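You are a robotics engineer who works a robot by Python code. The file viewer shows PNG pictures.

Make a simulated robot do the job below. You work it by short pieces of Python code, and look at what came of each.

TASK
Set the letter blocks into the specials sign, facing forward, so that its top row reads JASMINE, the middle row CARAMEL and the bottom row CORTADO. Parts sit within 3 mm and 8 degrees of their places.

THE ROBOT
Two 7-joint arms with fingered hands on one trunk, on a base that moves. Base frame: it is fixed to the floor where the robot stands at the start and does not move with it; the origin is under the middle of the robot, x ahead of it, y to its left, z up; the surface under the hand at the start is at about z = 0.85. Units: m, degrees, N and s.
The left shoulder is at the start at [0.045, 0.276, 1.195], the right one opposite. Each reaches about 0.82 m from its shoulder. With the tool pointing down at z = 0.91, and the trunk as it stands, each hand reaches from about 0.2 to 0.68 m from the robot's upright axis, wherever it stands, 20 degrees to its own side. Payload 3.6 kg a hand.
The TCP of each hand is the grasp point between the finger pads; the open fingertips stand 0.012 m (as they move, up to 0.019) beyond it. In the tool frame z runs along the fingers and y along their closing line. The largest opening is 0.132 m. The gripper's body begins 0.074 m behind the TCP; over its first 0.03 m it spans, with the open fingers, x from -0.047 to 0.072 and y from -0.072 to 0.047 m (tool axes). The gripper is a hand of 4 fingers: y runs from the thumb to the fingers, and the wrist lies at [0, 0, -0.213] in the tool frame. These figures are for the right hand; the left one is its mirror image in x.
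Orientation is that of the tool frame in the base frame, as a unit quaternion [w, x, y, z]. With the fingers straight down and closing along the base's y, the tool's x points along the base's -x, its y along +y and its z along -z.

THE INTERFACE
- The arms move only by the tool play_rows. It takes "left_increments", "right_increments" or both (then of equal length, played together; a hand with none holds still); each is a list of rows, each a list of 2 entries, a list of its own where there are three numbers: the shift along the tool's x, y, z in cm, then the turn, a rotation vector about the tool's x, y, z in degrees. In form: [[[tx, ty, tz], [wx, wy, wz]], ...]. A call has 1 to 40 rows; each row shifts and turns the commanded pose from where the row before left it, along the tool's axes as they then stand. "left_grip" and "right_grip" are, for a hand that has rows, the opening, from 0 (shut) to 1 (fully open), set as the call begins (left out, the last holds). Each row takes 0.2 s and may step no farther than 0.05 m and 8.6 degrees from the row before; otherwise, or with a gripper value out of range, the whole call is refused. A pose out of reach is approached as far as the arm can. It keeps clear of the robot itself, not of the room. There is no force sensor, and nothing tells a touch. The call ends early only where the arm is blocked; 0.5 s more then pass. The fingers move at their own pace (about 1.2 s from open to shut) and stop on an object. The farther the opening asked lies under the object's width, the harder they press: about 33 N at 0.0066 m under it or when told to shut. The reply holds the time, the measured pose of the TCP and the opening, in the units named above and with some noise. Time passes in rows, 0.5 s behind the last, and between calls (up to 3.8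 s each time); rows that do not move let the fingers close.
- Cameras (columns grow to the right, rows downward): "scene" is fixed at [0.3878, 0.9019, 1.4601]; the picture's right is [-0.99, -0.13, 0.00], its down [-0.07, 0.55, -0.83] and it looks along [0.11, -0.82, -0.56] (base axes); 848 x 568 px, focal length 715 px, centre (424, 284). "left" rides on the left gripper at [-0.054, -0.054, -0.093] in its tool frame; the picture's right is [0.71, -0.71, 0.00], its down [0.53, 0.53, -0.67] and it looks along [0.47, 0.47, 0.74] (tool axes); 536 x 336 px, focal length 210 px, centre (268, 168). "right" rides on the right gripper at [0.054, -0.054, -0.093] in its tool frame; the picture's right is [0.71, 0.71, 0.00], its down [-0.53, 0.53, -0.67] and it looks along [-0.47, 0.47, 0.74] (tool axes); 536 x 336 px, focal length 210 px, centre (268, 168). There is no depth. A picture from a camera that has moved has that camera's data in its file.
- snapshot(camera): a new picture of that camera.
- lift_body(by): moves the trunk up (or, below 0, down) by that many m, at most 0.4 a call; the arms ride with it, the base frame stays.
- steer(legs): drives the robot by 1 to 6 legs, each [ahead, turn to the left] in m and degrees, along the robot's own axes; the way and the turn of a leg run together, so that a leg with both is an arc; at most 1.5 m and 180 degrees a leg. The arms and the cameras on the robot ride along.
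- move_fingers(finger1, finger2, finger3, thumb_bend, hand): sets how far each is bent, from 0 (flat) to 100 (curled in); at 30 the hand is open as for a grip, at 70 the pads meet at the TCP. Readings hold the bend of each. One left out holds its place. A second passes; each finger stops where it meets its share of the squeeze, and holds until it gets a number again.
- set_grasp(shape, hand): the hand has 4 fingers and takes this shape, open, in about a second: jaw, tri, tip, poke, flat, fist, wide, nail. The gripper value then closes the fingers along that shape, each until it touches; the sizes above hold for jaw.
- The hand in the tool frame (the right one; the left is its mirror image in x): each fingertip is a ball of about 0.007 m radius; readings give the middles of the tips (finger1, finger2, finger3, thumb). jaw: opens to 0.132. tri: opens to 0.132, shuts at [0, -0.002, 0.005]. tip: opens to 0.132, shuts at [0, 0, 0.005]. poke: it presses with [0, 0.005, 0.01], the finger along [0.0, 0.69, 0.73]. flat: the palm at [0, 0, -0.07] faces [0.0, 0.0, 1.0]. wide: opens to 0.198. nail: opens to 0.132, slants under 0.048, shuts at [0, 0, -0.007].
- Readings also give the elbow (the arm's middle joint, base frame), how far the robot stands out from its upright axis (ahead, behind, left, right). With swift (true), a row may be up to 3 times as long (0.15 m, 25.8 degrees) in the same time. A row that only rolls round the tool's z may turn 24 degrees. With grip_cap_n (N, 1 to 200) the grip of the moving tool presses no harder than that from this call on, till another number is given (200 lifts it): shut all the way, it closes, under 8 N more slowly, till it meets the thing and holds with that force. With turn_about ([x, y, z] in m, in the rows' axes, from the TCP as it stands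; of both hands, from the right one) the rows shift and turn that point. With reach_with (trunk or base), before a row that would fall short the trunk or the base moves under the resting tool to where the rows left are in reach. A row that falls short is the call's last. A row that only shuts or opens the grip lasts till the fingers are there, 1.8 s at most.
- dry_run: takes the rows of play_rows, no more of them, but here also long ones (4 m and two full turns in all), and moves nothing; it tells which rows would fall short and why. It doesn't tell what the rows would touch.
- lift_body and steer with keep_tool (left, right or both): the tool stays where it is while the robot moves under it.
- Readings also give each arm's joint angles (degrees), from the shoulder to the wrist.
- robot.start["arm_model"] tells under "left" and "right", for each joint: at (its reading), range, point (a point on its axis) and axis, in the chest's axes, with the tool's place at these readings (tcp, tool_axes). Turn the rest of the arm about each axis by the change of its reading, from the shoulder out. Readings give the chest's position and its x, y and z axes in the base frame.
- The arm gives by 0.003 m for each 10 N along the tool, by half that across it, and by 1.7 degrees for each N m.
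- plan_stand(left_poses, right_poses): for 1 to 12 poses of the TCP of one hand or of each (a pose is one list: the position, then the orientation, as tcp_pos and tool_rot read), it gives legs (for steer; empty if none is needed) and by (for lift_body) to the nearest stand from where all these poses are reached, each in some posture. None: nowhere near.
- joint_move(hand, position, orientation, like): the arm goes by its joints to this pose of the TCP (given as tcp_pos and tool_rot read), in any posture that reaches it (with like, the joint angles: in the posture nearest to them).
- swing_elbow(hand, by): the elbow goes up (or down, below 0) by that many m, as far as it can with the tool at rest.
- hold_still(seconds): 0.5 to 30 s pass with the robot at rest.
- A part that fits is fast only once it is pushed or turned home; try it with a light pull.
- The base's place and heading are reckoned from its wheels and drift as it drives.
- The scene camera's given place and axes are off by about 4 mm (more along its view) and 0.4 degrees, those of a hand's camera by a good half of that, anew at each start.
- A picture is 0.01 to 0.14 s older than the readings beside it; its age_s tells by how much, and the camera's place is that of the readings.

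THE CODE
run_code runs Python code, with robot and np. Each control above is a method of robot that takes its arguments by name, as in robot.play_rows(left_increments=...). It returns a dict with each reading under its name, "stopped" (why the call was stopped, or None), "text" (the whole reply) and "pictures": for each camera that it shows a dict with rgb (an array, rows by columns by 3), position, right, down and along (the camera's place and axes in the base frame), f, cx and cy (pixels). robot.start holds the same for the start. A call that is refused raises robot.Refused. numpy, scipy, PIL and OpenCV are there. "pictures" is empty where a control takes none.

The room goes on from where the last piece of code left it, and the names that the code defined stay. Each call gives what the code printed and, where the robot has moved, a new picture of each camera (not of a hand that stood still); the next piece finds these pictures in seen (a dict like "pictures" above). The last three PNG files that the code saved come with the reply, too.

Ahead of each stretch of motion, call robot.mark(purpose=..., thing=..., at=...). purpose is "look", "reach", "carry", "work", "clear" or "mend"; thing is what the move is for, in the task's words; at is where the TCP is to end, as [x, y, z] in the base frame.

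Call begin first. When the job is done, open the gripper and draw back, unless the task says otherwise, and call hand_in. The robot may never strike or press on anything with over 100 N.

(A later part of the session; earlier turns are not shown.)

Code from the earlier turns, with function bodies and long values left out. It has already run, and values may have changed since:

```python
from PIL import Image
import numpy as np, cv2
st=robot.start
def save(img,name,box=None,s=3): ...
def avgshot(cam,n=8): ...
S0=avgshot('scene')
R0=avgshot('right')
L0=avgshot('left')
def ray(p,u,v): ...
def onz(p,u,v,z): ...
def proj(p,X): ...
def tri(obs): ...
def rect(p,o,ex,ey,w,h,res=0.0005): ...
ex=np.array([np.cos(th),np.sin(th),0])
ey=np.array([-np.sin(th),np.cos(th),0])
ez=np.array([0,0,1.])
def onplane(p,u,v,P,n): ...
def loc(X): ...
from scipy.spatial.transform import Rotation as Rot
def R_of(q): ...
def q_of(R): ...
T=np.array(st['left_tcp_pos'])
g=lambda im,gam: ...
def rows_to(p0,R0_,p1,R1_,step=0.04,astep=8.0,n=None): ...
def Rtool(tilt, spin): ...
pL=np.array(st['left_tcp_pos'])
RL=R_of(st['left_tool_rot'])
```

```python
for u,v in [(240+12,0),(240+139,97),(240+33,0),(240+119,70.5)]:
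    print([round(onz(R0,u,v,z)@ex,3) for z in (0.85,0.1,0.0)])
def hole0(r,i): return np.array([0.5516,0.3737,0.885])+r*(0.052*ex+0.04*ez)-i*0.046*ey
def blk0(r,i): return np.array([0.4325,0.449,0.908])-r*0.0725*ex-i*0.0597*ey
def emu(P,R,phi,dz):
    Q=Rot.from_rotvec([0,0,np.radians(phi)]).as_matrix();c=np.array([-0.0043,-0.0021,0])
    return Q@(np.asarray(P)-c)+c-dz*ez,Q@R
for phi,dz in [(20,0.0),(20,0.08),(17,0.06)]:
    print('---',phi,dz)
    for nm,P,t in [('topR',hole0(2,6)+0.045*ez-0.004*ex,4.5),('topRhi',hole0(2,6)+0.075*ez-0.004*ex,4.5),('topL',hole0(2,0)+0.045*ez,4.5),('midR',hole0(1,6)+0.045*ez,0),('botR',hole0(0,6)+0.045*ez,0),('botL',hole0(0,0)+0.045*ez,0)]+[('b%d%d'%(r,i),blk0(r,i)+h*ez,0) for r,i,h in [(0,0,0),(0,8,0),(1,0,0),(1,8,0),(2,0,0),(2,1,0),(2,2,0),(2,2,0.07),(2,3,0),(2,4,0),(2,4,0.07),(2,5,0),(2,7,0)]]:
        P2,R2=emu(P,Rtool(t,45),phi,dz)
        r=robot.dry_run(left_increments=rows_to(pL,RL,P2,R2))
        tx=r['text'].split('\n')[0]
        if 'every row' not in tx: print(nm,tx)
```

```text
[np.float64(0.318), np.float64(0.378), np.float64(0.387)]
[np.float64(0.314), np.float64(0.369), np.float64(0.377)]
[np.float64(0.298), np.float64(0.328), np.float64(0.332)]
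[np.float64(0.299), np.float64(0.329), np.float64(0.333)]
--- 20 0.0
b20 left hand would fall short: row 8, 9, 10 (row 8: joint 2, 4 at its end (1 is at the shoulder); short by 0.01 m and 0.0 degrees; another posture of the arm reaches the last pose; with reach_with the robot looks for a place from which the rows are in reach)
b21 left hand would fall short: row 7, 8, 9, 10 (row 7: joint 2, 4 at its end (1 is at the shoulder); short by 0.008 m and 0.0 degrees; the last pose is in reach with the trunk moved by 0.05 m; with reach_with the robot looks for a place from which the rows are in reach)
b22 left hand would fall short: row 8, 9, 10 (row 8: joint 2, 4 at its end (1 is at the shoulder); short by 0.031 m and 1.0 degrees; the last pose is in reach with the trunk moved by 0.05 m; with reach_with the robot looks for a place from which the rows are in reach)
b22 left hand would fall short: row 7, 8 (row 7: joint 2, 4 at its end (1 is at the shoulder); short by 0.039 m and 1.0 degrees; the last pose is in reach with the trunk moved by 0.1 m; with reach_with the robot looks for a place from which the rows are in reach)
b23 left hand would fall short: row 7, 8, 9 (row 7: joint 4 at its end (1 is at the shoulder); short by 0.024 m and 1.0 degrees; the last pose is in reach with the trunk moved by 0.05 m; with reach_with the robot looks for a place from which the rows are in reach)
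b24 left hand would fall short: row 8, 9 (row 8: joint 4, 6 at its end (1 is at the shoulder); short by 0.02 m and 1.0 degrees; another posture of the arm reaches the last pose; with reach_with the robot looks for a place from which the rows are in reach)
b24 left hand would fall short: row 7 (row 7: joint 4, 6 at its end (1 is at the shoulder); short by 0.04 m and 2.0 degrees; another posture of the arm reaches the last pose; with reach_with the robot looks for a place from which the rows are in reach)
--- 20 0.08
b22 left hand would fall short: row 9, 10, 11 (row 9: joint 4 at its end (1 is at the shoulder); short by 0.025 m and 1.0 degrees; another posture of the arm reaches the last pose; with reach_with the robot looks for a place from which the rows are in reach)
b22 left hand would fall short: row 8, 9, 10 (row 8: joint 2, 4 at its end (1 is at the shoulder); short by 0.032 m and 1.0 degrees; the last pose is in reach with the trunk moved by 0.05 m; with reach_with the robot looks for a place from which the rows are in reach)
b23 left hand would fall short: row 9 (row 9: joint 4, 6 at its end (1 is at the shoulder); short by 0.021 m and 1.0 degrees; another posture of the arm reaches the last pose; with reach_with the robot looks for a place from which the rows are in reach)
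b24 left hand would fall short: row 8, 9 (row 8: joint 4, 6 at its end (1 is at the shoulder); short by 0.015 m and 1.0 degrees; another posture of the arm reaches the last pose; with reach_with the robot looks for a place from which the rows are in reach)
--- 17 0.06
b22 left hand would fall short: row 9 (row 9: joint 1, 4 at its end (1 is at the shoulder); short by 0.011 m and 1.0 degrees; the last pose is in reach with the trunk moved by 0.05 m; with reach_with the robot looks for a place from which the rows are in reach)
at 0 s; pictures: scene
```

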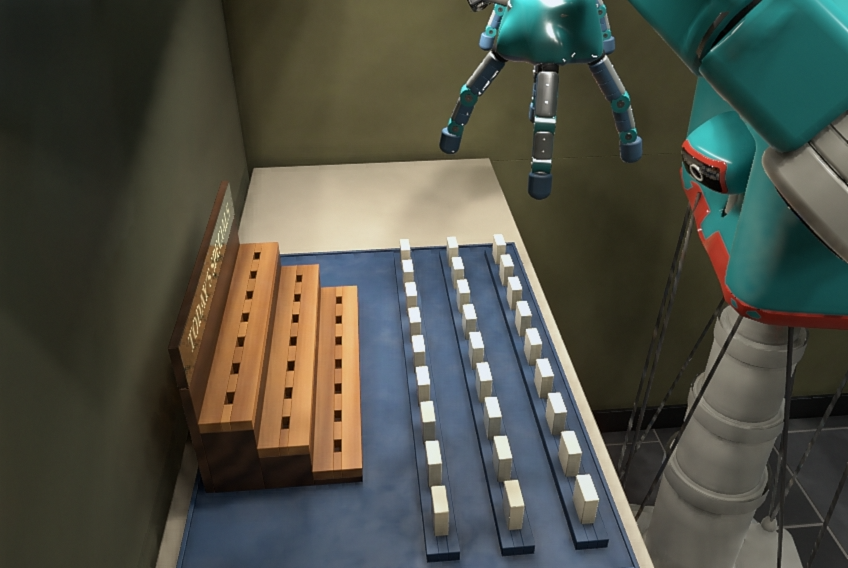

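```python
X=onz(S0,560+200/5,380+262/5,0);print('wall right',X,X@ey)
def arc(d,phi):
    a=np.radians(phi);return np.array([d*np.sin(a)/a,d*(1-np.cos(a))/a,0])
def emu2(P,R,d,phi,dz):
    Q=Rot.from_rotvec([0,0,np.radians(-phi)]).as_matrix();c=np.array([-0.0043,-0.0021,0])
    return Q@(np.asarray(P)-c-arc(d,phi))+c-dz*ez,Q@R
jobs=[('J',(1,5),(2,0)),('A',(0,0),(2,1)),('S',(2,6),(2,2)),('M',(1,7),(2,3)),('I',(1,4),(2,4)),('N',(2,0),(2,5)),('E',(0,8),(2,6)),
('C',(0,5),(1,0)),('A',(0,1),(1,1)),('R',(2,4),(1,2)),('A',(0,2),(1,3)),('M',(1,8),(1,4)),('E',(1,0),(1,5)),('L',(1,6),(1,6)),
('C',(0,6),(0,0)),('O',(2,1),(0,1)),('R',(2,5),(0,2)),('T',(2,7),(0,3)),('A',(0,3),(0,4)),('D',(0,7),(0,5)),('O',(2,2),(0,6))]
def test(d,phi,dz):
    bad=0
    for L,b,h in jobs:
        t=4.5 if h[0]==2 else 0
        B=blk0(*b)+0.005*ez;H=hole0(*h)+0.045*ez
        wp=[(hole0(1,3)+0.1*ez,0),(B+0.04*ez,0),(B,0),(B+0.06*ez,0),(H+0.035*ez,t),(H,t)]
        rows=[];p,R=pL,RL
        for P,tt in wp:
            P2,R2=emu2(P,Rtool(tt,45),d,phi,dz)
            rows+=rows_to(p,R,P2,R2,n=1);p,R=P2,R2
        tx=robot.dry_run(left_increments=rows)['text'].split('\n')[0]
        if 'every row' not in tx: print(L,b,h,tx[:170]);bad+=1
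    return bad
for d,phi,dz in [(-0.05,-28,0.1),(-0.05,-28,0.13),(-0.065,-30,0.1)]:
    print('---',d,phi,dz);test(d,phi,dz)
```

```text
wall right [ 0.08183591 -0.5813227   0.        ] -0.5850916883550062
--- -0.05 -28 0.1
O (2, 2) (0, 6) left hand would fall short: row 4 (row 4: joint 3, 4 at its end (1 is at the shoulder); short by 0.018 m and 0.0 degrees; another posture of the arm reaches the last pose
--- -0.05 -28 0.13
--- -0.065 -30 0.1
at 0 s; pictures: scene
```

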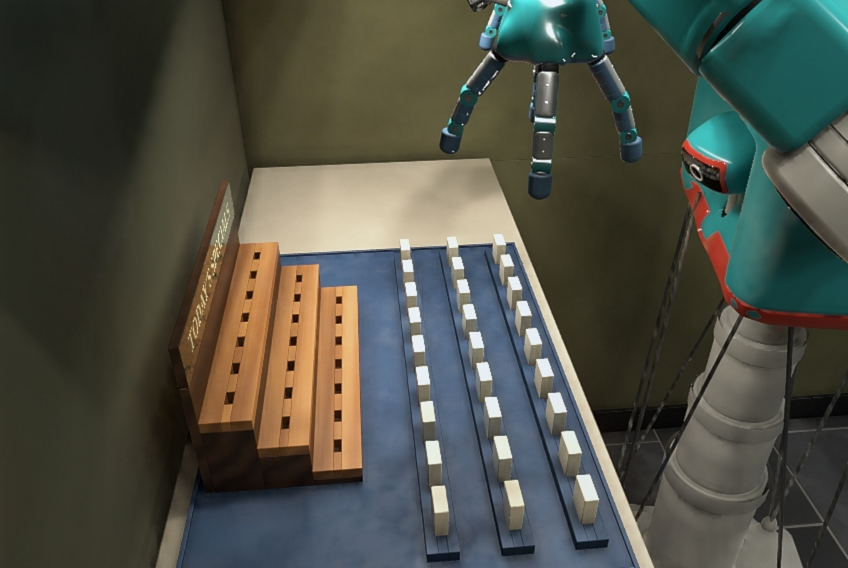

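```python
robot.mark(purpose='reach',thing='letter block J',at=[0.42,0.14,1.35])
r=robot.steer(legs=[[-0.06,-29]]);print(r['text'])
r=robot.lift_body(by=0.12);print(r['text'])
last=r
```

```text
clock: 2.5
left_tcp_pos: [0.4396, 0.1525, 1.2312]
left_tool_rot: [-0.001, 0.251, 0.968, 0.001]
left_opening: 0.1317
left_shape: jaw
left_bend: [30.0, 30.0, 30.0, 30.0]
left_fingertips: [[-0.0731, 0.0002, 0.005], [-0.0003, 0.0735, 0.0049], [0.0732, -0.0003, 0.0046], [0.0001, -0.0721, 0.005]]
left_joint angles: [98.3, 83.4, -55.6, 105.1, -60.6, 115.2, -37.1]
left_elbow: [0.3787, 0.4037, 1.3086]
right_tcp_pos: [0.2586, -0.1457, 1.2184]
right_tool_rot: [-0.002, 0.252, 0.968, 0.0]
right_opening: 0.1318
right_shape: jaw
right_bend: [30.0, 30.0, 30.0, 30.0]
right_fingertips: [[0.0715, 0.0003, 0.0049], [-0.0004, 0.0727, 0.0052], [-0.0719, 0.0002, 0.0053], [-0.0005, -0.0734, 0.0055]]
right_joint angles: [109.4, 27.9, -53.2, 88.4, 111.2, -111.4, 1.6]
right_elbow: [0.1114, -0.3657, 1.3187]
trunk travel left (down, up): [-0.45, 0.226]
robot x, y, heading: [-0.046, 0.0329, -29.1]
stands out: [0.447, 0.261, 0.594, 0.351]
chest position: [-0.0412, 0.03, 1.1722]
chest axes: [[0.8736, -0.4861, -0.0216], [0.4863, 0.8738, -0.0002], [0.019, -0.0104, 0.9998]]
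clock: 4.5
left_tcp_pos: [0.4409, 0.1532, 1.3502]
left_tool_rot: [-0.001, 0.25, 0.968, 0.0]
left_opening: 0.1317
left_shape: jaw
left_bend: [30.0, 30.0, 30.0, 30.0]
left_fingertips: [[-0.0731, 0.0002, 0.005], [-0.0003, 0.0735, 0.0049], [0.0732, -0.0003, 0.0046], [0.0001, -0.0721, 0.005]]
left_joint angles: [96.7, 82.6, -55.4, 104.6, -61.3, 115.1, -37.5]
left_elbow: [0.3782, 0.4013, 1.4285]
right_tcp_pos: [0.2595, -0.1465, 1.3364]
right_tool_rot: [-0.002, 0.252, 0.968, 0.0]
right_opening: 0.1318
right_shape: jaw
right_bend: [30.0, 30.0, 30.0, 30.0]
right_fingertips: [[0.0715, 0.0003, 0.0049], [-0.0004, 0.0727, 0.0052], [-0.0719, 0.0002, 0.0053], [-0.0005, -0.0734, 0.0055]]
right_joint angles: [105.4, 25.3, -48.9, 87.9, 107.6, -115.0, 2.3]
right_elbow: [0.1175, -0.3611, 1.4226]
trunk travel left (down, up): [-0.57, 0.106]
robot x, y, heading: [-0.046, 0.0328, -29.1]
stands out: [0.447, 0.26, 0.594, 0.349]
chest position: [-0.0439, 0.0333, 1.2927]
chest axes: [[0.8738, -0.4862, -0.0038], [0.4862, 0.8739, -0.0001], [0.0034, -0.0018, 1.0]]
at 4 s; pictures: scene, right, left
```

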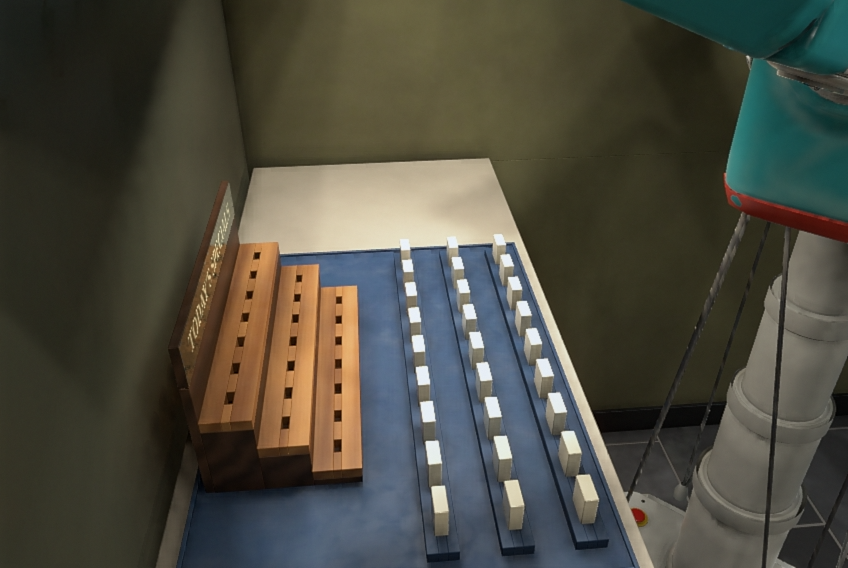

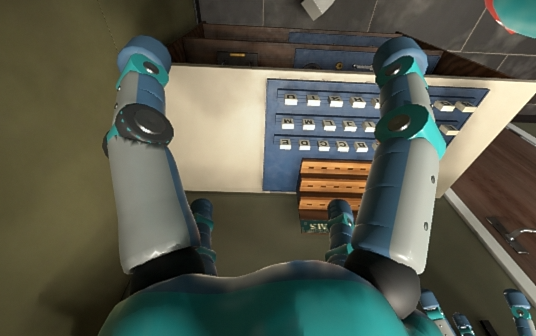

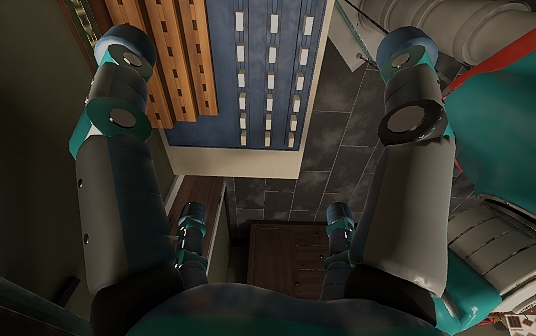

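```python
from scipy.optimize import least_squares
from scipy.ndimage import map_coordinates
def shot(cam,n=4,rd=None):
    p=avgshot(cam,n);p['cam']=cam
    rd=rd or last
    if cam!='scene':
        p['tcp']=np.array(rd[cam+'_tcp_pos']);p['R']=R_of(rd[cam+'_tool_rot']);p['tips']=np.array(rd[cam+'_fingertips'])
    p['gray']=p['img']@np.array([0.45,0.45,0.1]);p['pre']=False
    p['gone']=set(GONE);p['placed']=set(PLACED);p['held']=HELD[0]
    return p
GONE=set();PLACED=set();HELD=[False]
for p,c in [(S0,'scene'),(R0,'right'),(L0,'left')]:
    p['cam']=c;p['gray']=p['img']@np.array([0.45,0.45,0.1]);p['pre']=True;p['gone']=set();p['placed']=set();p['held']=False
    if c!='scene': p['tcp']=np.array(st[c+'_tcp_pos']);p['R']=R_of(st[c+'_tool_rot']);p['tips']=np.array(st[c+'_fingertips'])
S1=shot('scene');R1=shot('right');L1=shot('left')
# parameters: value, prior sd
PR=dict(sx=(0.5516,.02),sy=(0.3737,.02),sz=(0.885,.02),syaw=(np.radians(12.7),.02),sp=(0.046,.002),sd=(0.052,.002),sr=(0.04,.002),hw=(0.009,.001),hl=(0.018,.001),sm=(0.034,.002),
 rx=(0.4325,.02),ry=(0.449,.02),rz=(0.908,.02),ryaw=(np.radians(12.7),.02),rp=(0.06,.002),rd=(0.0725,.002),bw=(0.032,.001),bt=(0.014,.001),bh=(0.036,.004),
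 ox=(0,.004),oy=(0,.004),oyaw=(0,.005))
for c,s,a in [('scene',.005,.007),('left',.0025,.004),('right',.0025,.004)]:
    for k in 'xyz': PR[c+'t'+k]=(0,s);PR[c+'r'+k]=(0,a)
    PR[c+'bias']=(0,0.3)
W={k:v[0] for k,v in PR.items()}
def Rz(a): c,s=np.cos(a),np.sin(a);return np.array([[c,-s,0],[s,c,0],[0,0,1.]])
def camof(p,W):
    c=p['cam'];A=np.stack([p['right'],p['down'],p['along']],1)
    U,_,Vt=np.linalg.svd(A);A=U@Vt
    pos=p['position']+A@np.array([W[c+'t'+k] for k in 'xyz'])
    A=A@Rot.from_rotvec([W[c+'r'+k] for k in 'xyz']).as_matrix()
    if p['pre'] and c!='scene':
        Q=Rz(W['oyaw']);pos=Q@pos+[W['ox'],W['oy'],0];A=Q@A
    return dict(position=pos,right=A[:,0],down=A[:,1],along=A[:,2],f=p['f'],cx=p['cx'],cy=p['cy'],rgb=p['rgb'])
def hole(r,i,W): Q=Rz(W['syaw']);return np.array([W['sx'],W['sy'],W['sz']])+Q@np.array([r*W['sd'],-i*W['sp'],r*W['sr']])
def blk(r,i,W): Q=Rz(W['ryaw']);return np.array([W['rx'],W['ry'],W['rz']])+Q@np.array([-r*W['rd'],-i*W['rp'],0])
def rect_edges(c,Q,a,b):
    # 4 edges (mid, half vector, outward dir)
    x,y=Q[:,0],Q[:,1]
    return [(c+x*a,y*b,x),(c-x*a,y*b,-x),(c+y*b,x*a,y),(c-y*b,x*a,-y)]
def edges(W):
    E={};Q=Rz(W['syaw']);Qr=Rz(W['ryaw'])
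    for r in range(3):
        for i in range(7):
            for k,e in enumerate(rect_edges(hole(r,i,W),Q,W['hw']/2,W['hl']/2)): E['h',r,i,k]=e
        for i in range(9):
            for k,e in enumerate(rect_edges(blk(r,i,W),Qr,W['bt']/2,W['bw']/2)): E['b',r,i,k]=e
    return E
def boxes(p,W):
    Q=Rz(W['syaw']);Qr=Rz(W['ryaw']);B=[]
    for r in range(3):
        c=hole(r,3,W);B.append((c-ez*0.0503,Q,np.array([W['sd']/2,3*W['sp']+W['sm'],0.05])))
        for i in range(9):
            if (r,i) not in p['gone']: B.append((blk(r,i,W)-ez*(W['bh']/2+0.0003),Qr,np.array([W['bt'],W['bw'],W['bh']])/2))
        for i in range(7):
            if (r,i) in p['placed']: B.append((hole(r,i,W)+ez*W['bh']/2,Q,np.array([W['bt']+.003,W['bw']+.003,W['bh']+.002])/2))
    B.append((hole(2,3,W)+Q[:,0]*0.03+ez*0.0,Q,np.array([0.004,0.172,0.095])))
    if p['held'] and p['cam']=='left':
        B.append((p['tcp']+p['R'][:,2]*0.03,p['R']@Rz(np.radians(-45)),np.array([0.011,0.02,0.028])))
    return B
def finger_pts(tips):
    out=[]
    for t in tips:
        u=np.array([t[0],t[1],0]);r=np.linalg.norm(u);u/=r
        b=u*0.035+[0,0,-0.07];d=t-u*0.003-[0,0,0.012];m=b+(d-b)*0.6+u*0.004
        for a_,b_ in [(b,m),(m,d),(d,t)]:
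            out+=[a_+(b_-a_)*s for s in np.linspace(0,1,8)]
    return np.array(out)
def visible(p,W,X,cm,B):
    C=cm['position'];D=X-C;ok=np.ones(len(X),bool)
    for c,Q,h in B:
        o=(C-c)@Q;d=D@Q;d=np.where(abs(d)<1e-9,1e-9,d)
        t1=(-h-o)/d;t2=(h-o)/d
        tn=np.minimum(t1,t2).max(1);tf=np.maximum(t1,t2).min(1)
        ok&=~((tn<tf)&(tn<0.999)&(tf>0))
    Dn=D/np.linalg.norm(D,axis=1)[:,None]
    if p['cam']!='scene':
        F=p['tcp']+finger_pts(p['tips'])@p['R'].T-C
        al=Dn@F.T;dist=np.sqrt(np.maximum((F**2).sum(1)[None]-al**2,0))
        ok&=~((dist<0.0115)&(al>0)).any(1)
        ok&=proj(cm,X)[:,1]<255
    return ok&(D@cm['along']>0.02)
def find_edge(gray,uv,n,pol,rng):
    s=np.arange(-rng-1.5,rng+1.51,0.125)
    P=uv[:,None,:]+s[None,:,None]*n
    prof=map_coordinates(gray,[P[...,1]-.5,P[...,0]-.5],order=1,mode='nearest').mean(0)
    gr=(prof[8:]-prof[:-8]);sc=s[4:-4]
    gr=gr*pol if pol else abs(gr)
    m=abs(sc)<=rng;j=np.argmax(np.where(m,gr,-1e9))
    if abs(sc[j])>=rng-0.1: return None
    w=np.where(abs(sc-sc[j])<=1.0,np.maximum(gr-0.5*gr[j],0),0)
    if w.sum()<=0: return None
    return (w*sc).sum()/w.sum(),gr[j]
def measure(p,W,rng=2.5):
    cm=camof(p,W);B=boxes(p,W);E=edges(W);obs=[];H,Wd=p['gray'].shape
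    keys=[k for k in E if not((k[0]=='b' and k[1:3] in p['gone']) or (k[0]=='h' and k[1:3] in p['placed']))]
    ts=np.linspace(-.6,.6,7)
    X=np.array([E[k][0]+t*E[k][1] for k in keys for t in ts])
    ok=visible(p,W,X,cm,B).reshape(-1,7);UV=proj(cm,X).reshape(-1,7,2)
    for k,o,uv in zip(keys,ok,UV):
        if not o.all() or uv.min()<4 or uv[:,0].max()>Wd-4 or uv[:,1].max()>H-4: continue
        m,hv,out=E[k];d=uv[-1]-uv[0];ln=np.linalg.norm(d)
        if ln<1.5: continue
        n=np.array([-d[1],d[0]])/ln
        if (proj(cm,m+out*0.001)-uv[3])@n<0: n=-n
        pol=1 if k[0]=='h' else -1
        f=find_edge(p['gray'],uv,n,pol,rng)
        if f is None or f[1]<8: continue
        obs.append((k,uv[3]+n*f[0],n,pol,ln,f[1]))
    return obs
def resid(p,obs,W,E):
    cm=camof(p,W)
    X=np.array([E[o[0]][0] for o in obs]);uv=np.array([o[1] for o in obs]);n=np.array([o[2] for o in obs]);pol=np.array([o[3] for o in obs])
    return ((proj(cm,X)-uv)*n).sum(1)+W[p['cam']+'bias']*pol
def fit(pics,W,free=None,rng=2.5,verbose=True):
    free=free or list(PR)
    O=[measure(p,W,rng) for p in pics]
    sd=np.array([PR[k][1] for k in free]);mu=np.array([PR[k][0] for k in free])
    def mk(x): w=dict(W);w.update(zip(free,mu+x*sd));return w
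    def f(x):
        w=mk(x);E=edges(w)
        rs=np.concatenate([resid(p,o,w,E)/0.25 for p,o in zip(pics,O) if o])
        rs=np.sign(rs)*np.sqrt(2*np.log1p(rs**2/2))
        return np.concatenate([rs,x])
    s=least_squares(f,(np.array([W[k] for k in free])-mu)/sd,diff_step=None,max_nfev=15)
    w=mk(s.x);cov=np.linalg.inv(s.jac.T@s.jac);w['_sd']=dict(zip(free,np.sqrt(np.diag(cov))*sd))
    if verbose:
        E=edges(w)
        print([(p['cam'],len(o),round(1.48*np.median(abs(resid(p,o,w,E))),2)) for p,o in zip(pics,O) if o])
    return w
def show(W): print(', '.join('%s %.2f(%.2f)'%(k,*(np.array([W[k],W['_sd'].get(k,0)])*(57.3 if ('yaw' in k or (k[-2]=='r' and len(k)>4)) else 1 if 'bias' in k else 1000))) for k in PR))
def overlay(p,W,name,box=None,s=3,extra=[]):
    cm=camof(p,W);box=box or (0,0,p['rgb'].shape[1],p['rgb'].shape[0])
    im=np.array(Image.fromarray(g(p['img'],0.8)).crop(box).resize(((box[2]-box[0])*s,(box[3]-box[1])*s),Image.BICUBIC))
    for m,hv in [e[:2] for e in edges(W).values()]+extra:
        if min((m+hv-cm['position'])@cm['along'],(m-hv-cm['position'])@cm['along'])<0.01: continue
        a,b=((proj(cm,np.array([m-hv,m+hv]))-box[:2])*s-.5)*16
        if abs(a).max()<1e6 and abs(b).max()<1e6: cv2.line(im,tuple(int(v) for v in a),tuple(int(v) for v in b),(255,0,0),1,cv2.LINE_AA,4)
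    Image.fromarray(im).save(name)
PICS=[S1,R0,L0,R1,L1]
for rng in (3.5,2.5,1.5): W=fit(PICS,W,rng=rng)
show(W)
overlay(S1,W,'a.png',(190,220,630,568),3);overlay(L1,W,'b.png',(130,0,330,160),7);overlay(R1,W,'c.png',(260,70,500,240),6)
```

```text
[('scene', 192, np.float64(0.11)), ('right', 129, np.float64(0.14)), ('left', 32, np.float64(0.15)), ('right', 68, np.float64(0.26)), ('left', 111, np.float64(0.18))]
[('scene', 192, np.float64(0.13)), ('right', 135, np.float64(0.15)), ('left', 31, np.float64(0.08)), ('right', 75, np.float64(0.25)), ('left', 112, np.float64(0.17))]
[('scene', 192, np.float64(0.13)), ('right', 136, np.float64(0.16)), ('left', 31, np.float64(0.09)), ('right', 75, np.float64(0.25)), ('left', 112, np.float64(0.16))]
sx 553.85(1.96), sy 373.31(2.03), sz 885.46(2.14), syaw 12.95(0.14), sp 45.74(0.13), sd 51.76(0.16), sr 39.76(0.14), hw 9.26(0.18), hl 19.24(0.24), sm 34.00(2.00), rx 433.13(1.95), ry 449.80(2.08), rz 909.89(2.09), ryaw 12.97(0.13), rp 59.71(0.17), rd 72.62(0.21), bw 31.64(0.21), bt 13.77(0.17), bh 36.00(4.00), ox 1.29(0.99), oy -0.37(1.10), oyaw 0.57(0.06), scenetx 1.82(2.62), scenerx -0.32(0.04), scenety -6.71(2.10), scenery -0.36(0.12), scenetz -3.60(2.78), scenerz -0.01(0.09), scenebias -0.29(0.06), lefttx -1.58(1.76), leftrx 0.36(0.09), leftty -0.07(1.71), leftry 0.03(0.12), lefttz 4.36(1.68), leftrz 0.08(0.12), leftbias -0.12(0.04), righttx -2.94(1.80), rightrx 0.14(0.08), rightty -0.04(1.81), rightry -0.16(0.10), righttz -1.94(1.73), rightrz 0.16(0.11), rightbias -0.27(0.04)
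at 4 s; pictures: a.png, b.png, c.png
```

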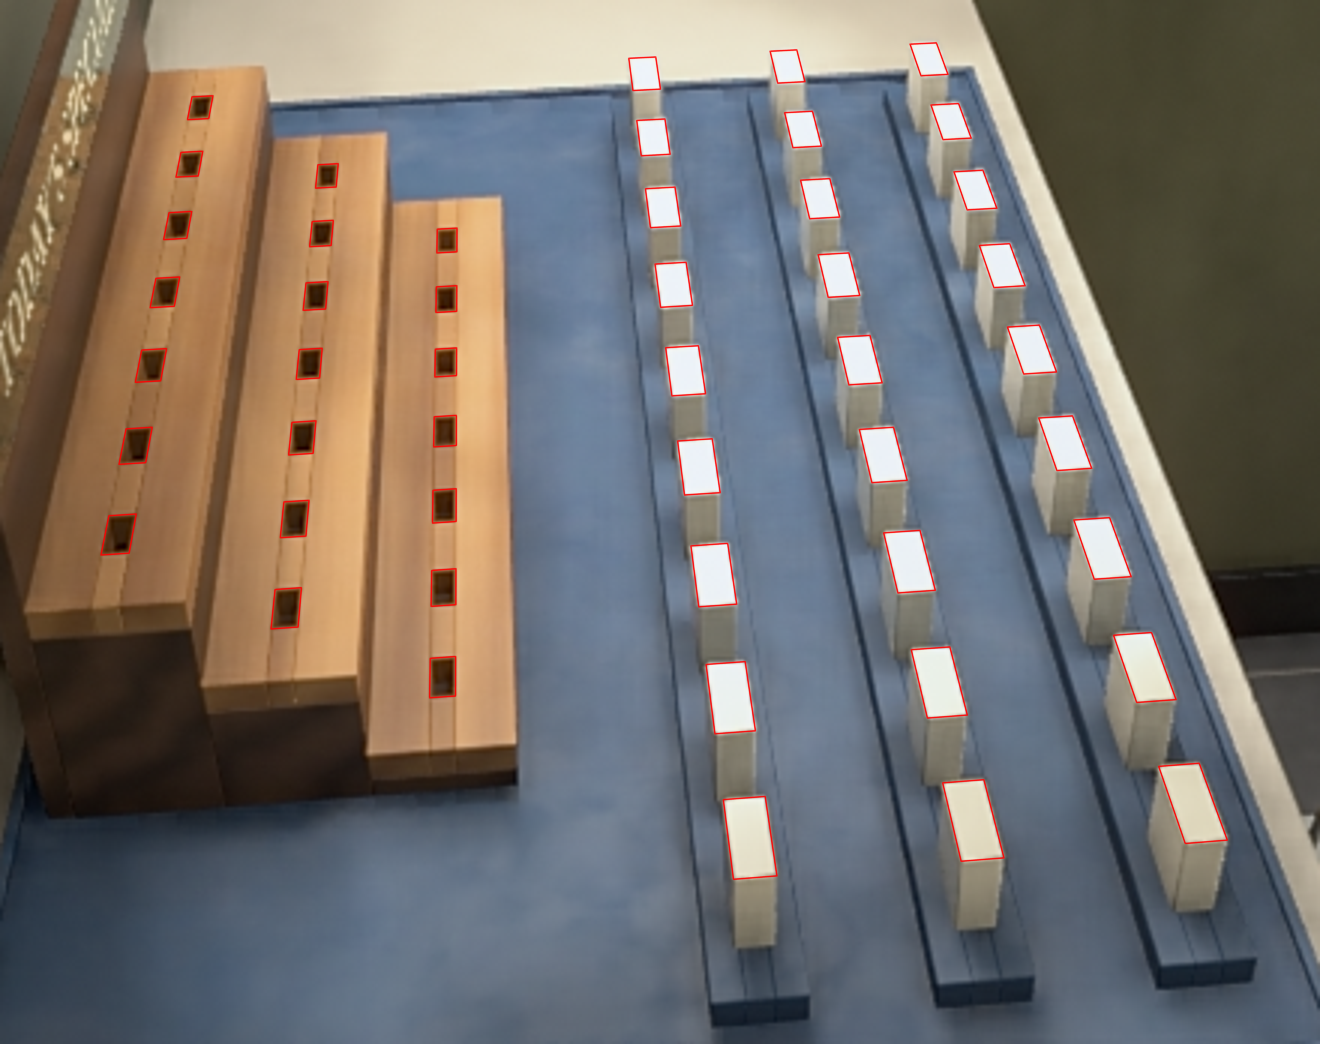

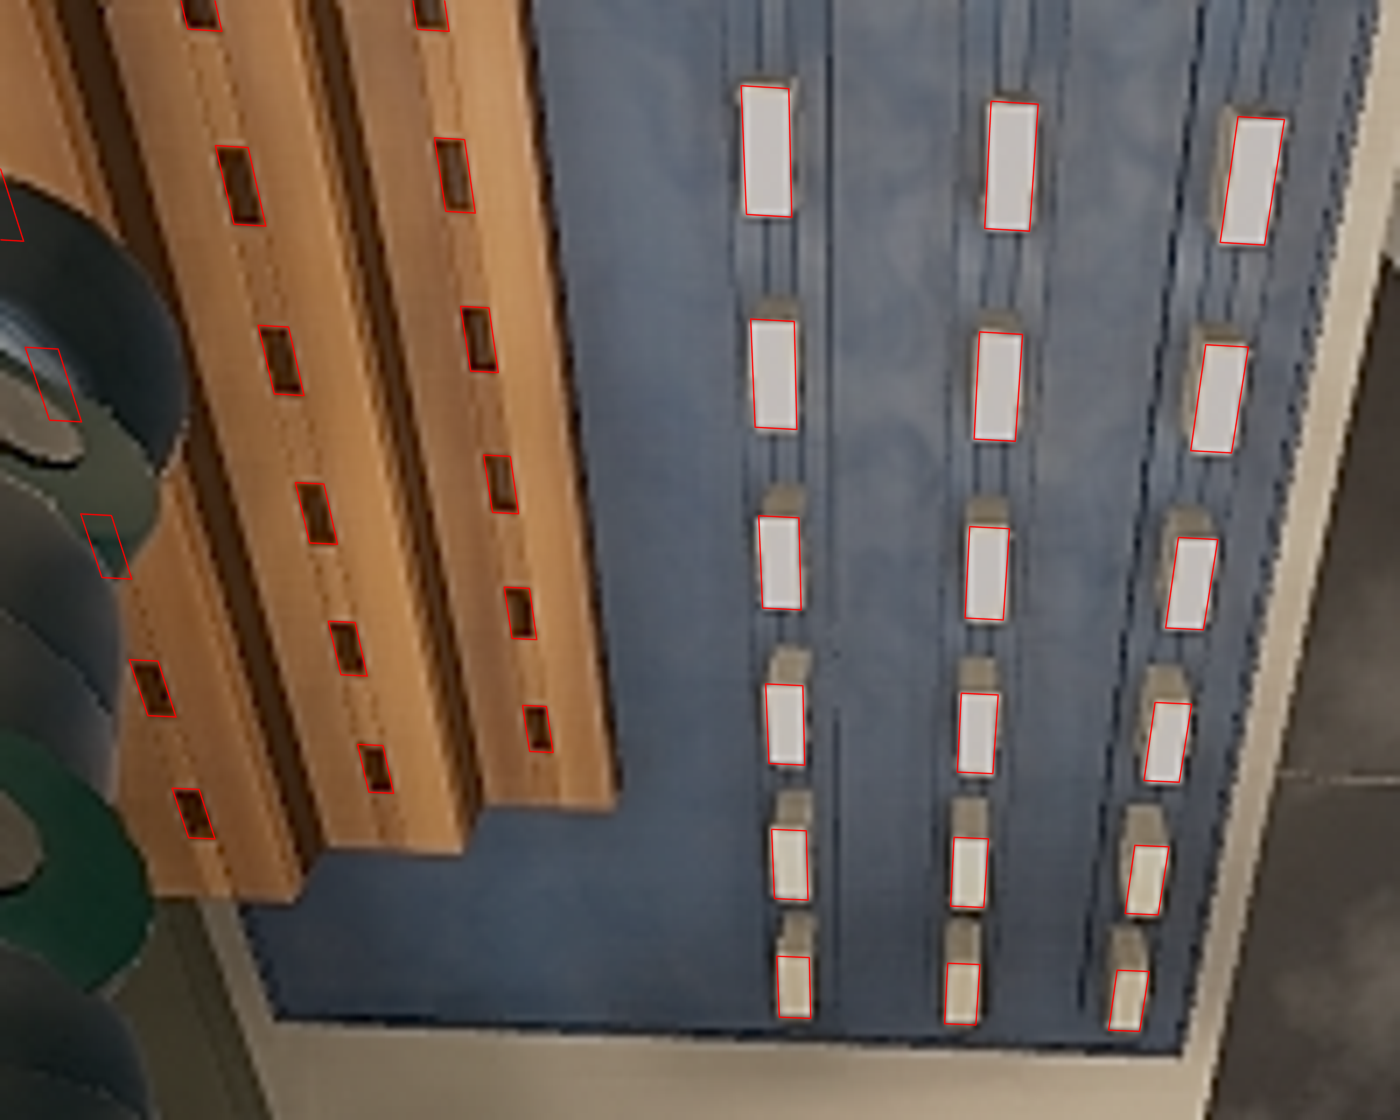

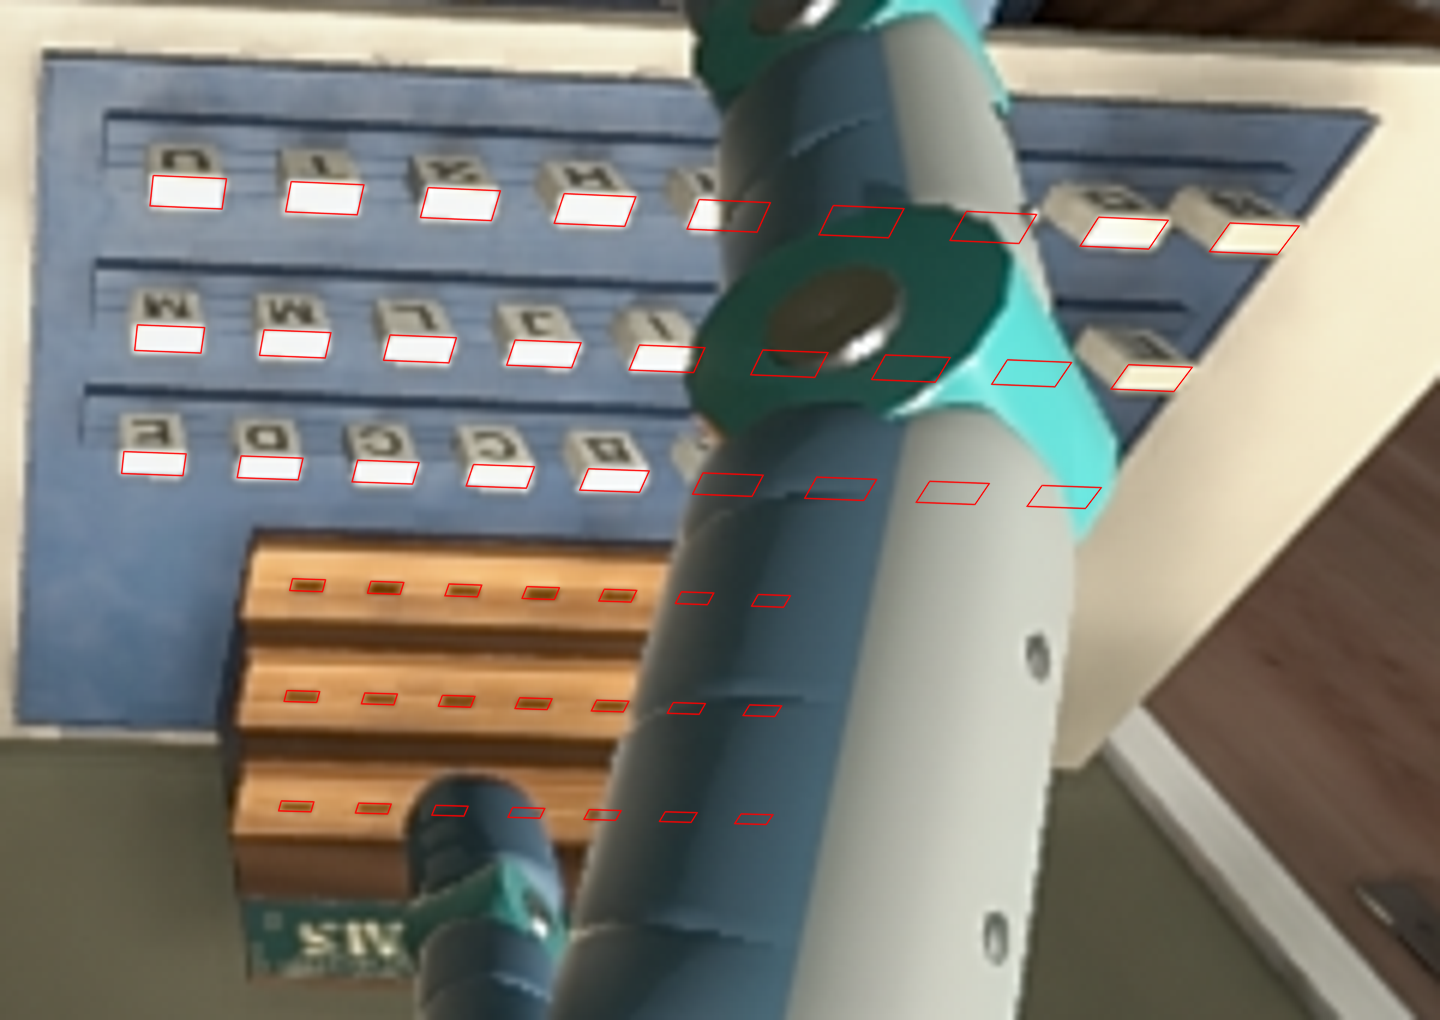

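```python
for k,v in dict(sp=0.046,sd=0.052,sr=0.04,rp=0.06,rd=0.073,bw=0.032,bt=0.014).items(): PR[k]=(v,0.00003);W[k]=v
for rng in (2.5,1.5): W=fit(PICS,W,rng=rng)
show(W)
def setaxes():
    global ex,ey
    a=(W['syaw']+W['ryaw'])/2;ex=np.array([np.cos(a),np.sin(a),0]);ey=np.array([-np.sin(a),np.cos(a),0])
setaxes()
CMD=[np.array(last['left_tcp_pos']),R_of(last['left_tool_rot'])]
def play(poses,grip=None,**kw):
    global last
    rows=[];p,R=CMD
    for P,Rn in poses:
        rows.append([[float(v) for v in R.T@(P-p)*100],[float(v) for v in np.degrees(Rot.from_matrix(R.T@Rn).as_rotvec())]]);p,R=np.array(P),Rn
    a=dict(left_increments=rows,**kw)
    if grip is not None: a['left_grip']=float(grip)
    last=robot.play_rows(**a);CMD[:]=[p,R]
    m=np.array(last['left_tcp_pos']);Rm=R_of(last['left_tool_rot']);A=np.stack([ex,ey,ez],1)
    print('t %.1f rows %d stop %s err mm'%(last['clock'],len(rows),last['stopped']),np.round((m-p)@A*1000,1),'deg',np.round(np.degrees(Rot.from_matrix(Rm@R.T).as_rotvec())@A,2),'open',last['left_opening'],'q',last['left_joint angles'],'chest',last['chest position'])
    return last
def line(P,R,n,start=None):
    p0,R0_=start or CMD;rv=Rot.from_matrix(R0_.T@R).as_rotvec();out=[]
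    for i in range(1,n+1):
        t=i/n;s=t-0.7*np.sin(2*np.pi*t)/(2*np.pi)
        out.append((p0+(P-p0)*s,R0_@Rot.from_rotvec(rv*s).as_matrix()))
    return out
RG=Rtool(0,45)
P=blk(1,5,W)+0.035*ez
robot.mark(purpose='reach',thing='letter block J',at=list(map(float,blk(1,5,W))))
play(line(P,RG,15),grip=0.36)
print(last['text'])
L2=shot('left');S2=shot('scene')
overlay(L2,W,'a.png',None,3);save(S2['rgb'],'b.png',(400,130,560,360),6)
```

```text
[('scene', 192, np.float64(0.12)), ('right', 136, np.float64(0.15)), ('left', 31, np.float64(0.12)), ('right', 75, np.float64(0.28)), ('left', 109, np.float64(0.18))]
[('scene', 192, np.float64(0.13)), ('right', 134, np.float64(0.15)), ('left', 31, np.float64(0.11)), ('right', 75, np.float64(0.26)), ('left', 109, np.float64(0.17))]
sx 554.93(1.88), sy 375.03(1.80), sz 883.10(1.71), syaw 12.94(0.14), sp 45.99(0.02), sd 52.00(0.03), sr 40.00(0.03), hw 9.16(0.11), hl 19.12(0.15), sm 34.00(2.00), rx 433.64(1.94), ry 451.86(1.73), rz 907.64(1.69), ryaw 12.96(0.13), rp 60.01(0.02), rd 73.00(0.03), bw 32.00(0.03), bt 14.00(0.03), bh 36.00(4.00), ox 1.14(0.98), oy 0.40(0.99), oyaw 0.55(0.06), scenetx 1.04(2.58), scenerx -0.32(0.03), scenety -4.81(1.76), scenery -0.36(0.11), scenetz -7.51(1.79), scenerz 0.00(0.08), scenebias -0.23(0.03), lefttx -2.40(1.69), leftrx 0.34(0.09), leftty -0.00(1.71), leftry 0.04(0.12), lefttz 4.08(1.67), leftrz 0.09(0.12), leftbias -0.08(0.02), righttx -3.94(1.71), rightrx 0.12(0.07), rightty -1.05(1.72), rightry -0.13(0.10), righttz -2.43(1.70), rightrz 0.17(0.10), rightbias -0.23(0.02)
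t 8.4 rows 15 stop None err mm [-2.4  1.6  3.3] deg [-0.11 -0.2  -0.11] open 0.0477 q [57.9, 74.1, -80.1, 120.0, -105.8, 68.4, -32.1] chest [-0.0444, 0.0332, 1.2858]
clock: 8.4
left_tcp_pos: [0.4271, 0.1441, 0.9459]
left_tool_rot: [0.002, 0.277, 0.961, 0.0]
left_opening: 0.0477
left_shape: jaw
left_bend: [56.0, 56.0, 56.0, 55.0]
left_fingertips: [[-0.0301, 0.0, 0.0048], [0.0004, 0.03, 0.0046], [0.0302, 0.0006, 0.0054], [-0.0004, -0.0306, 0.0051]]
left_joint angles: [57.9, 74.1, -80.1, 120.0, -105.8, 68.4, -32.1]
left_elbow: [0.3963, 0.4068, 1.2699]
right_tcp_pos: [0.2603, -0.1462, 1.3373]
right_tool_rot: [-0.002, 0.252, 0.968, 0.0]
right_opening: 0.1318
right_shape: jaw
right_bend: [30.0, 30.0, 30.0, 30.0]
right_fingertips: [[0.0715, 0.0003, 0.0049], [-0.0004, 0.0727, 0.0052], [-0.0719, 0.0002, 0.0053], [-0.0005, -0.0734, 0.0055]]
right_joint angles: [106.4, 25.2, -48.5, 86.6, 108.2, -115.7, 1.9]
right_elbow: [0.1178, -0.3579, 1.4197]
left joints allow a turn about the tool's z of: [140.0, -210.0]
trunk travel left (down, up): [-0.57, 0.106]
robot x, y, heading: [-0.046, 0.0329, -29.1]
stands out: [0.435, 0.259, 0.615, 0.348]
chest position: [-0.0444, 0.0332, 1.2858]
chest axes: [[0.8738, -0.4862, -0.004], [0.4862, 0.8738, 0.0], [0.0035, -0.0019, 1.0]]
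at 8 s; pictures: scene, left, a.png, b.png
```

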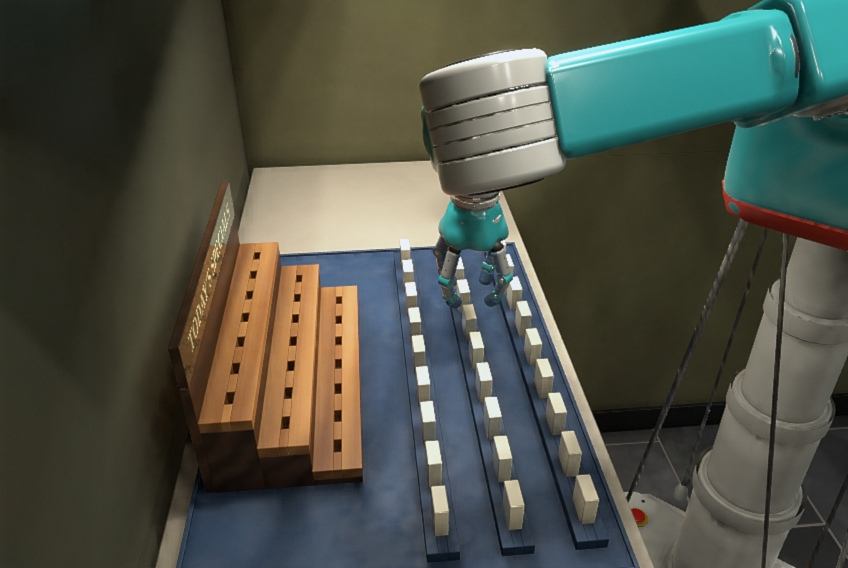

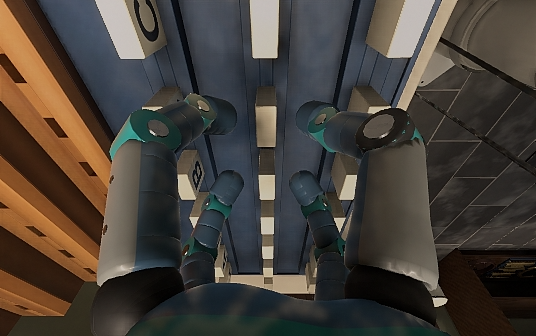

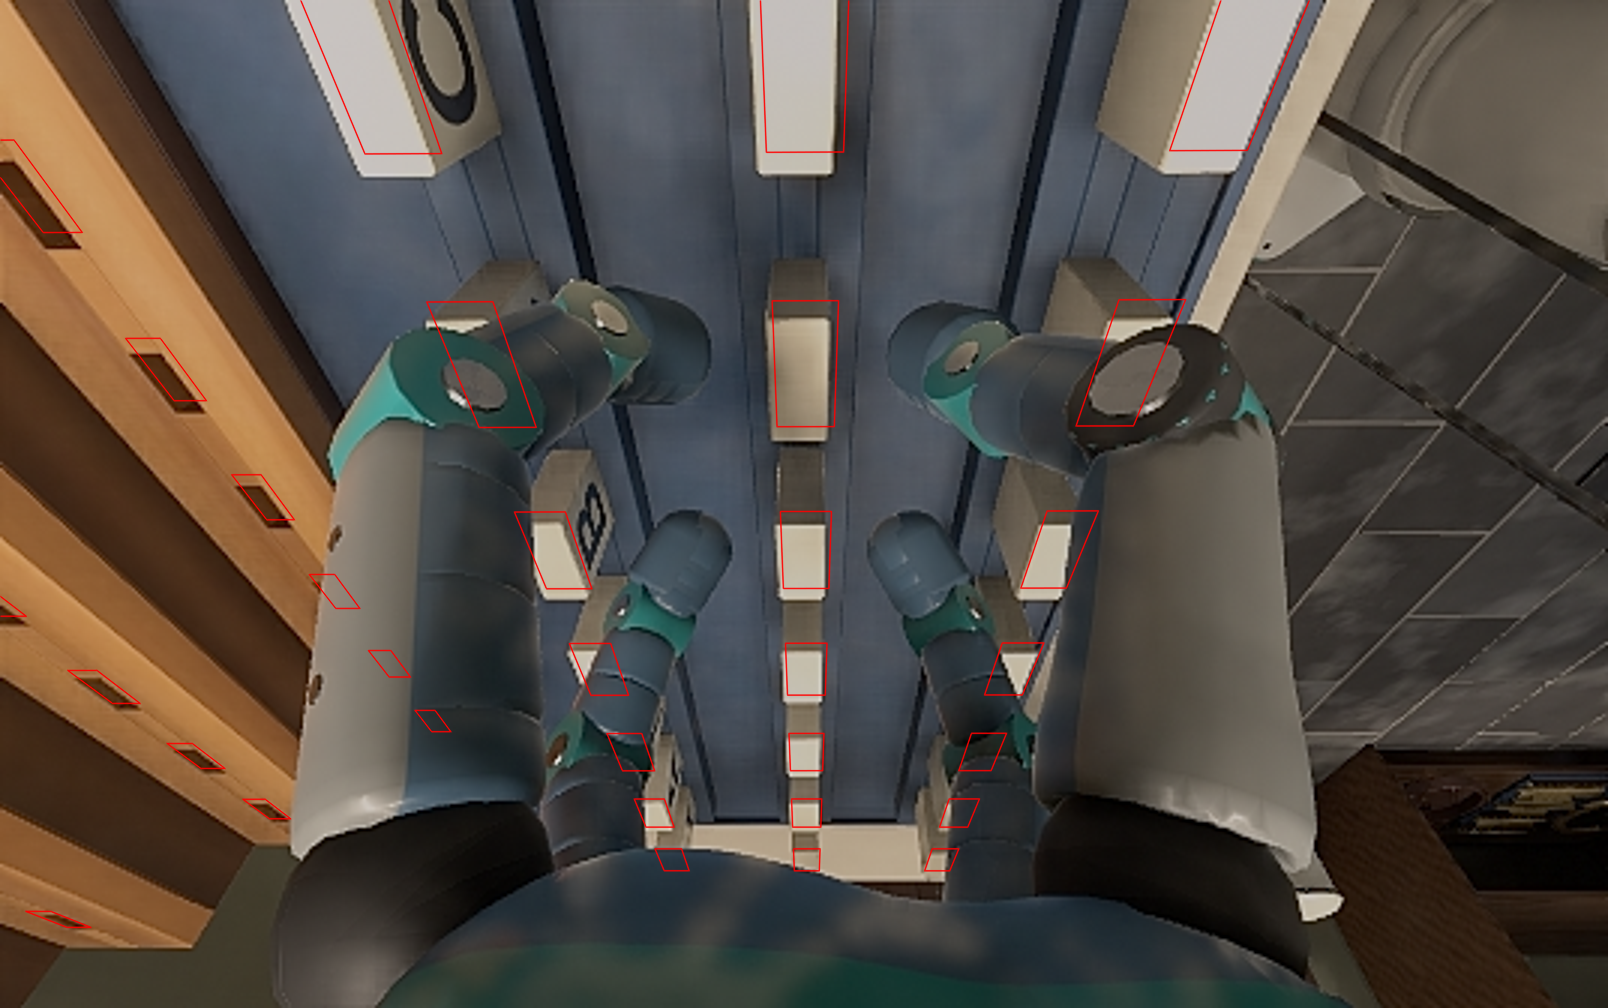

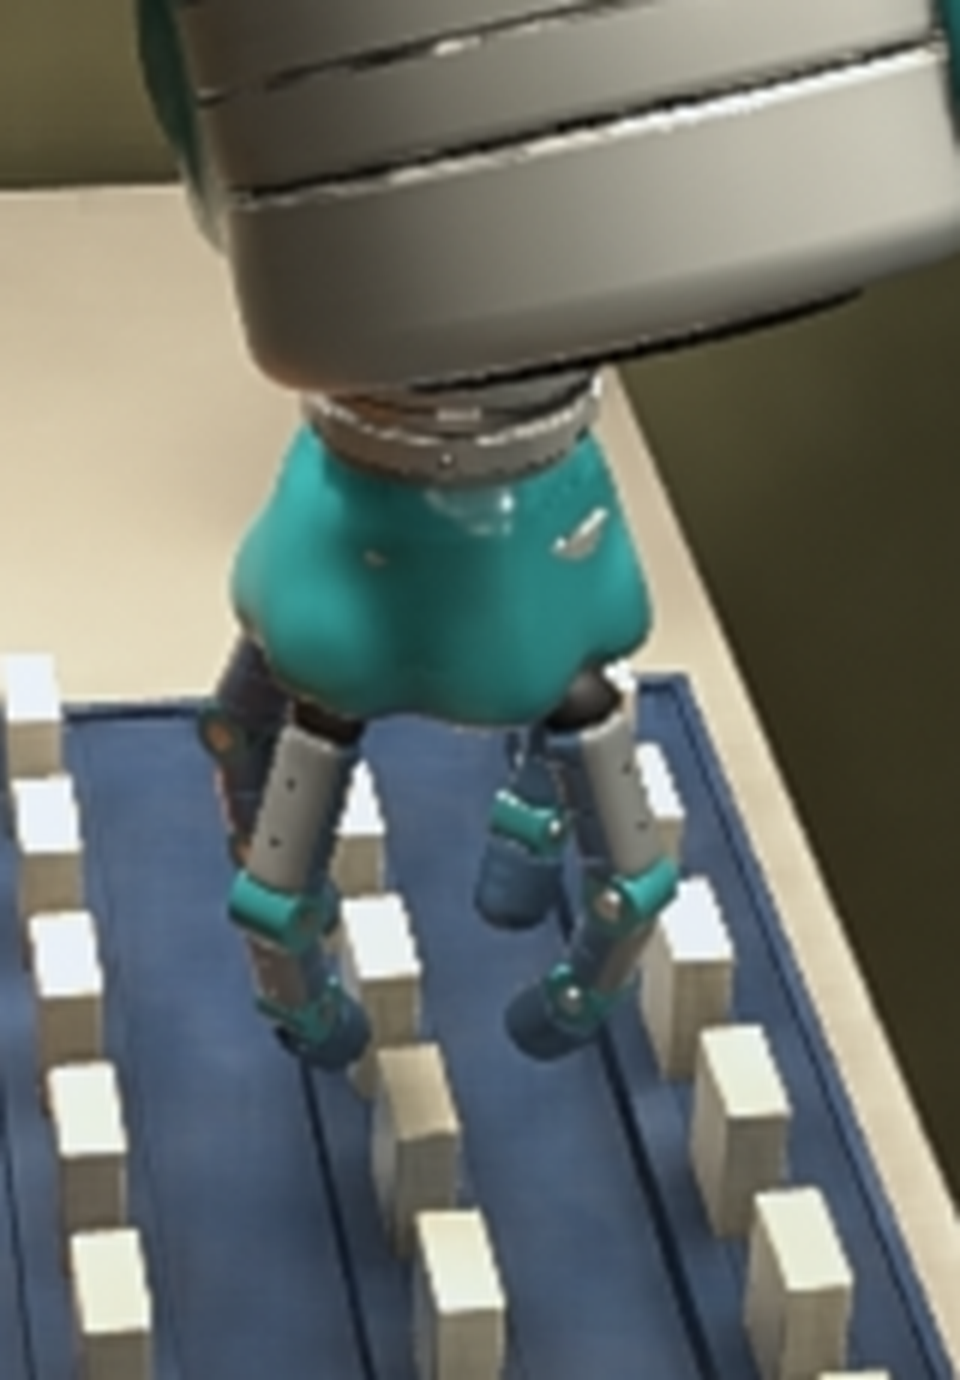

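```python
def tool_from_cam(p):
    # nominal mount, from the start readings averaged
    A=np.stack([p['right'],p['down'],p['along']],1);U,_,Vt=np.linalg.svd(A);A=U@Vt
    R=A@MR.T;return p['position']-R@MT,R
ms=[(p['R'].T@np.stack([p['right'],p['down'],p['along']],1),p['R'].T@(p['position']-p['tcp'])) for p in (L0,L1,L2)]
for a,b in ms: print(np.round(a.T,4).tolist(),np.round(b,4))
print(L2['position'],seen['left']['position'],L2['sd'])
r=robot.snapshot(camera='left');print(r.keys())
PICS.append(L2)
for rng in (8,4,2,1.5): W=fit(PICS,W,rng=rng) if rng<3 else fit([L2],W,free=['lefttx','leftty','lefttz'],rng=rng)
show(W)
overlay(L2,W,'a.png',None,3)
save(g(L1['img'],0.6),'b.png',(60,0,480,336),3.5)
```

```text
[[0.7065, -0.7077, -0.0019], [0.5269, 0.5278, -0.6662], [0.4724, 0.4697, 0.7458]] [-0.053  -0.0541 -0.0929]
[[0.7085, -0.7056, -0.0003], [0.5247, 0.5272, -0.6683], [0.4717, 0.4734, 0.7439]] [-0.0537 -0.0548 -0.0921]
[[0.7079, -0.7063, -0.0005], [0.5245, 0.5261, -0.6694], [0.4731, 0.4736, 0.7429]] [-0.0544 -0.0539 -0.0925]
[0.4441 0.0696 1.0385] [0.4441 0.0696 1.0385] [0. 0. 0.]
dict_keys(['stopped', 'text', 'taken', 'pictures'])
[('left', 43, np.float64(0.37))]
[('left', 37, np.float64(0.34))]
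[('scene', 192, np.float64(0.13)), ('right', 134, np.float64(0.15)), ('left', 17, np.float64(0.21)), ('right', 75, np.float64(0.23)), ('left', 98, np.float64(0.18)), ('left', 34, np.float64(0.24))]
[('scene', 192, np.float64(0.12)), ('right', 130, np.float64(0.15)), ('left', 25, np.float64(0.27)), ('right', 70, np.float64(0.29)), ('left', 112, np.float64(0.14)), ('left', 37, np.float64(0.26))]
sx 555.78(1.76), sy 377.63(1.71), sz 884.46(1.67), syaw 12.92(0.13), sp 45.99(0.02), sd 52.00(0.03), sr 39.99(0.03), hw 9.11(0.10), hl 19.04(0.13), sm 34.00(2.00), rx 434.65(1.83), ry 454.35(1.64), rz 908.94(1.67), ryaw 12.96(0.13), rp 60.01(0.02), rd 72.98(0.03), bw 31.99(0.03), bt 13.99(0.03), bh 36.00(4.00), ox 2.23(0.95), oy 0.64(1.00), oyaw 0.53(0.06), scenetx -0.40(2.48), scenerx -0.30(0.03), scenety -4.16(1.69), scenery -0.35(0.11), scenetz -9.75(1.72), scenerz -0.00(0.08), scenebias -0.22(0.02), lefttx -2.09(1.61), leftrx -0.14(0.02), leftty -2.46(1.66), leftry -0.14(0.09), lefttz 3.72(1.65), leftrz -0.01(0.10), leftbias -0.08(0.02), righttx -2.62(1.69), rightrx 0.11(0.06), rightty 0.91(1.69), rightry -0.07(0.10), righttz -2.15(1.67), rightrz 0.18(0.10), rightbias -0.24(0.02)
at 8 s; pictures: a.png, b.png
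```

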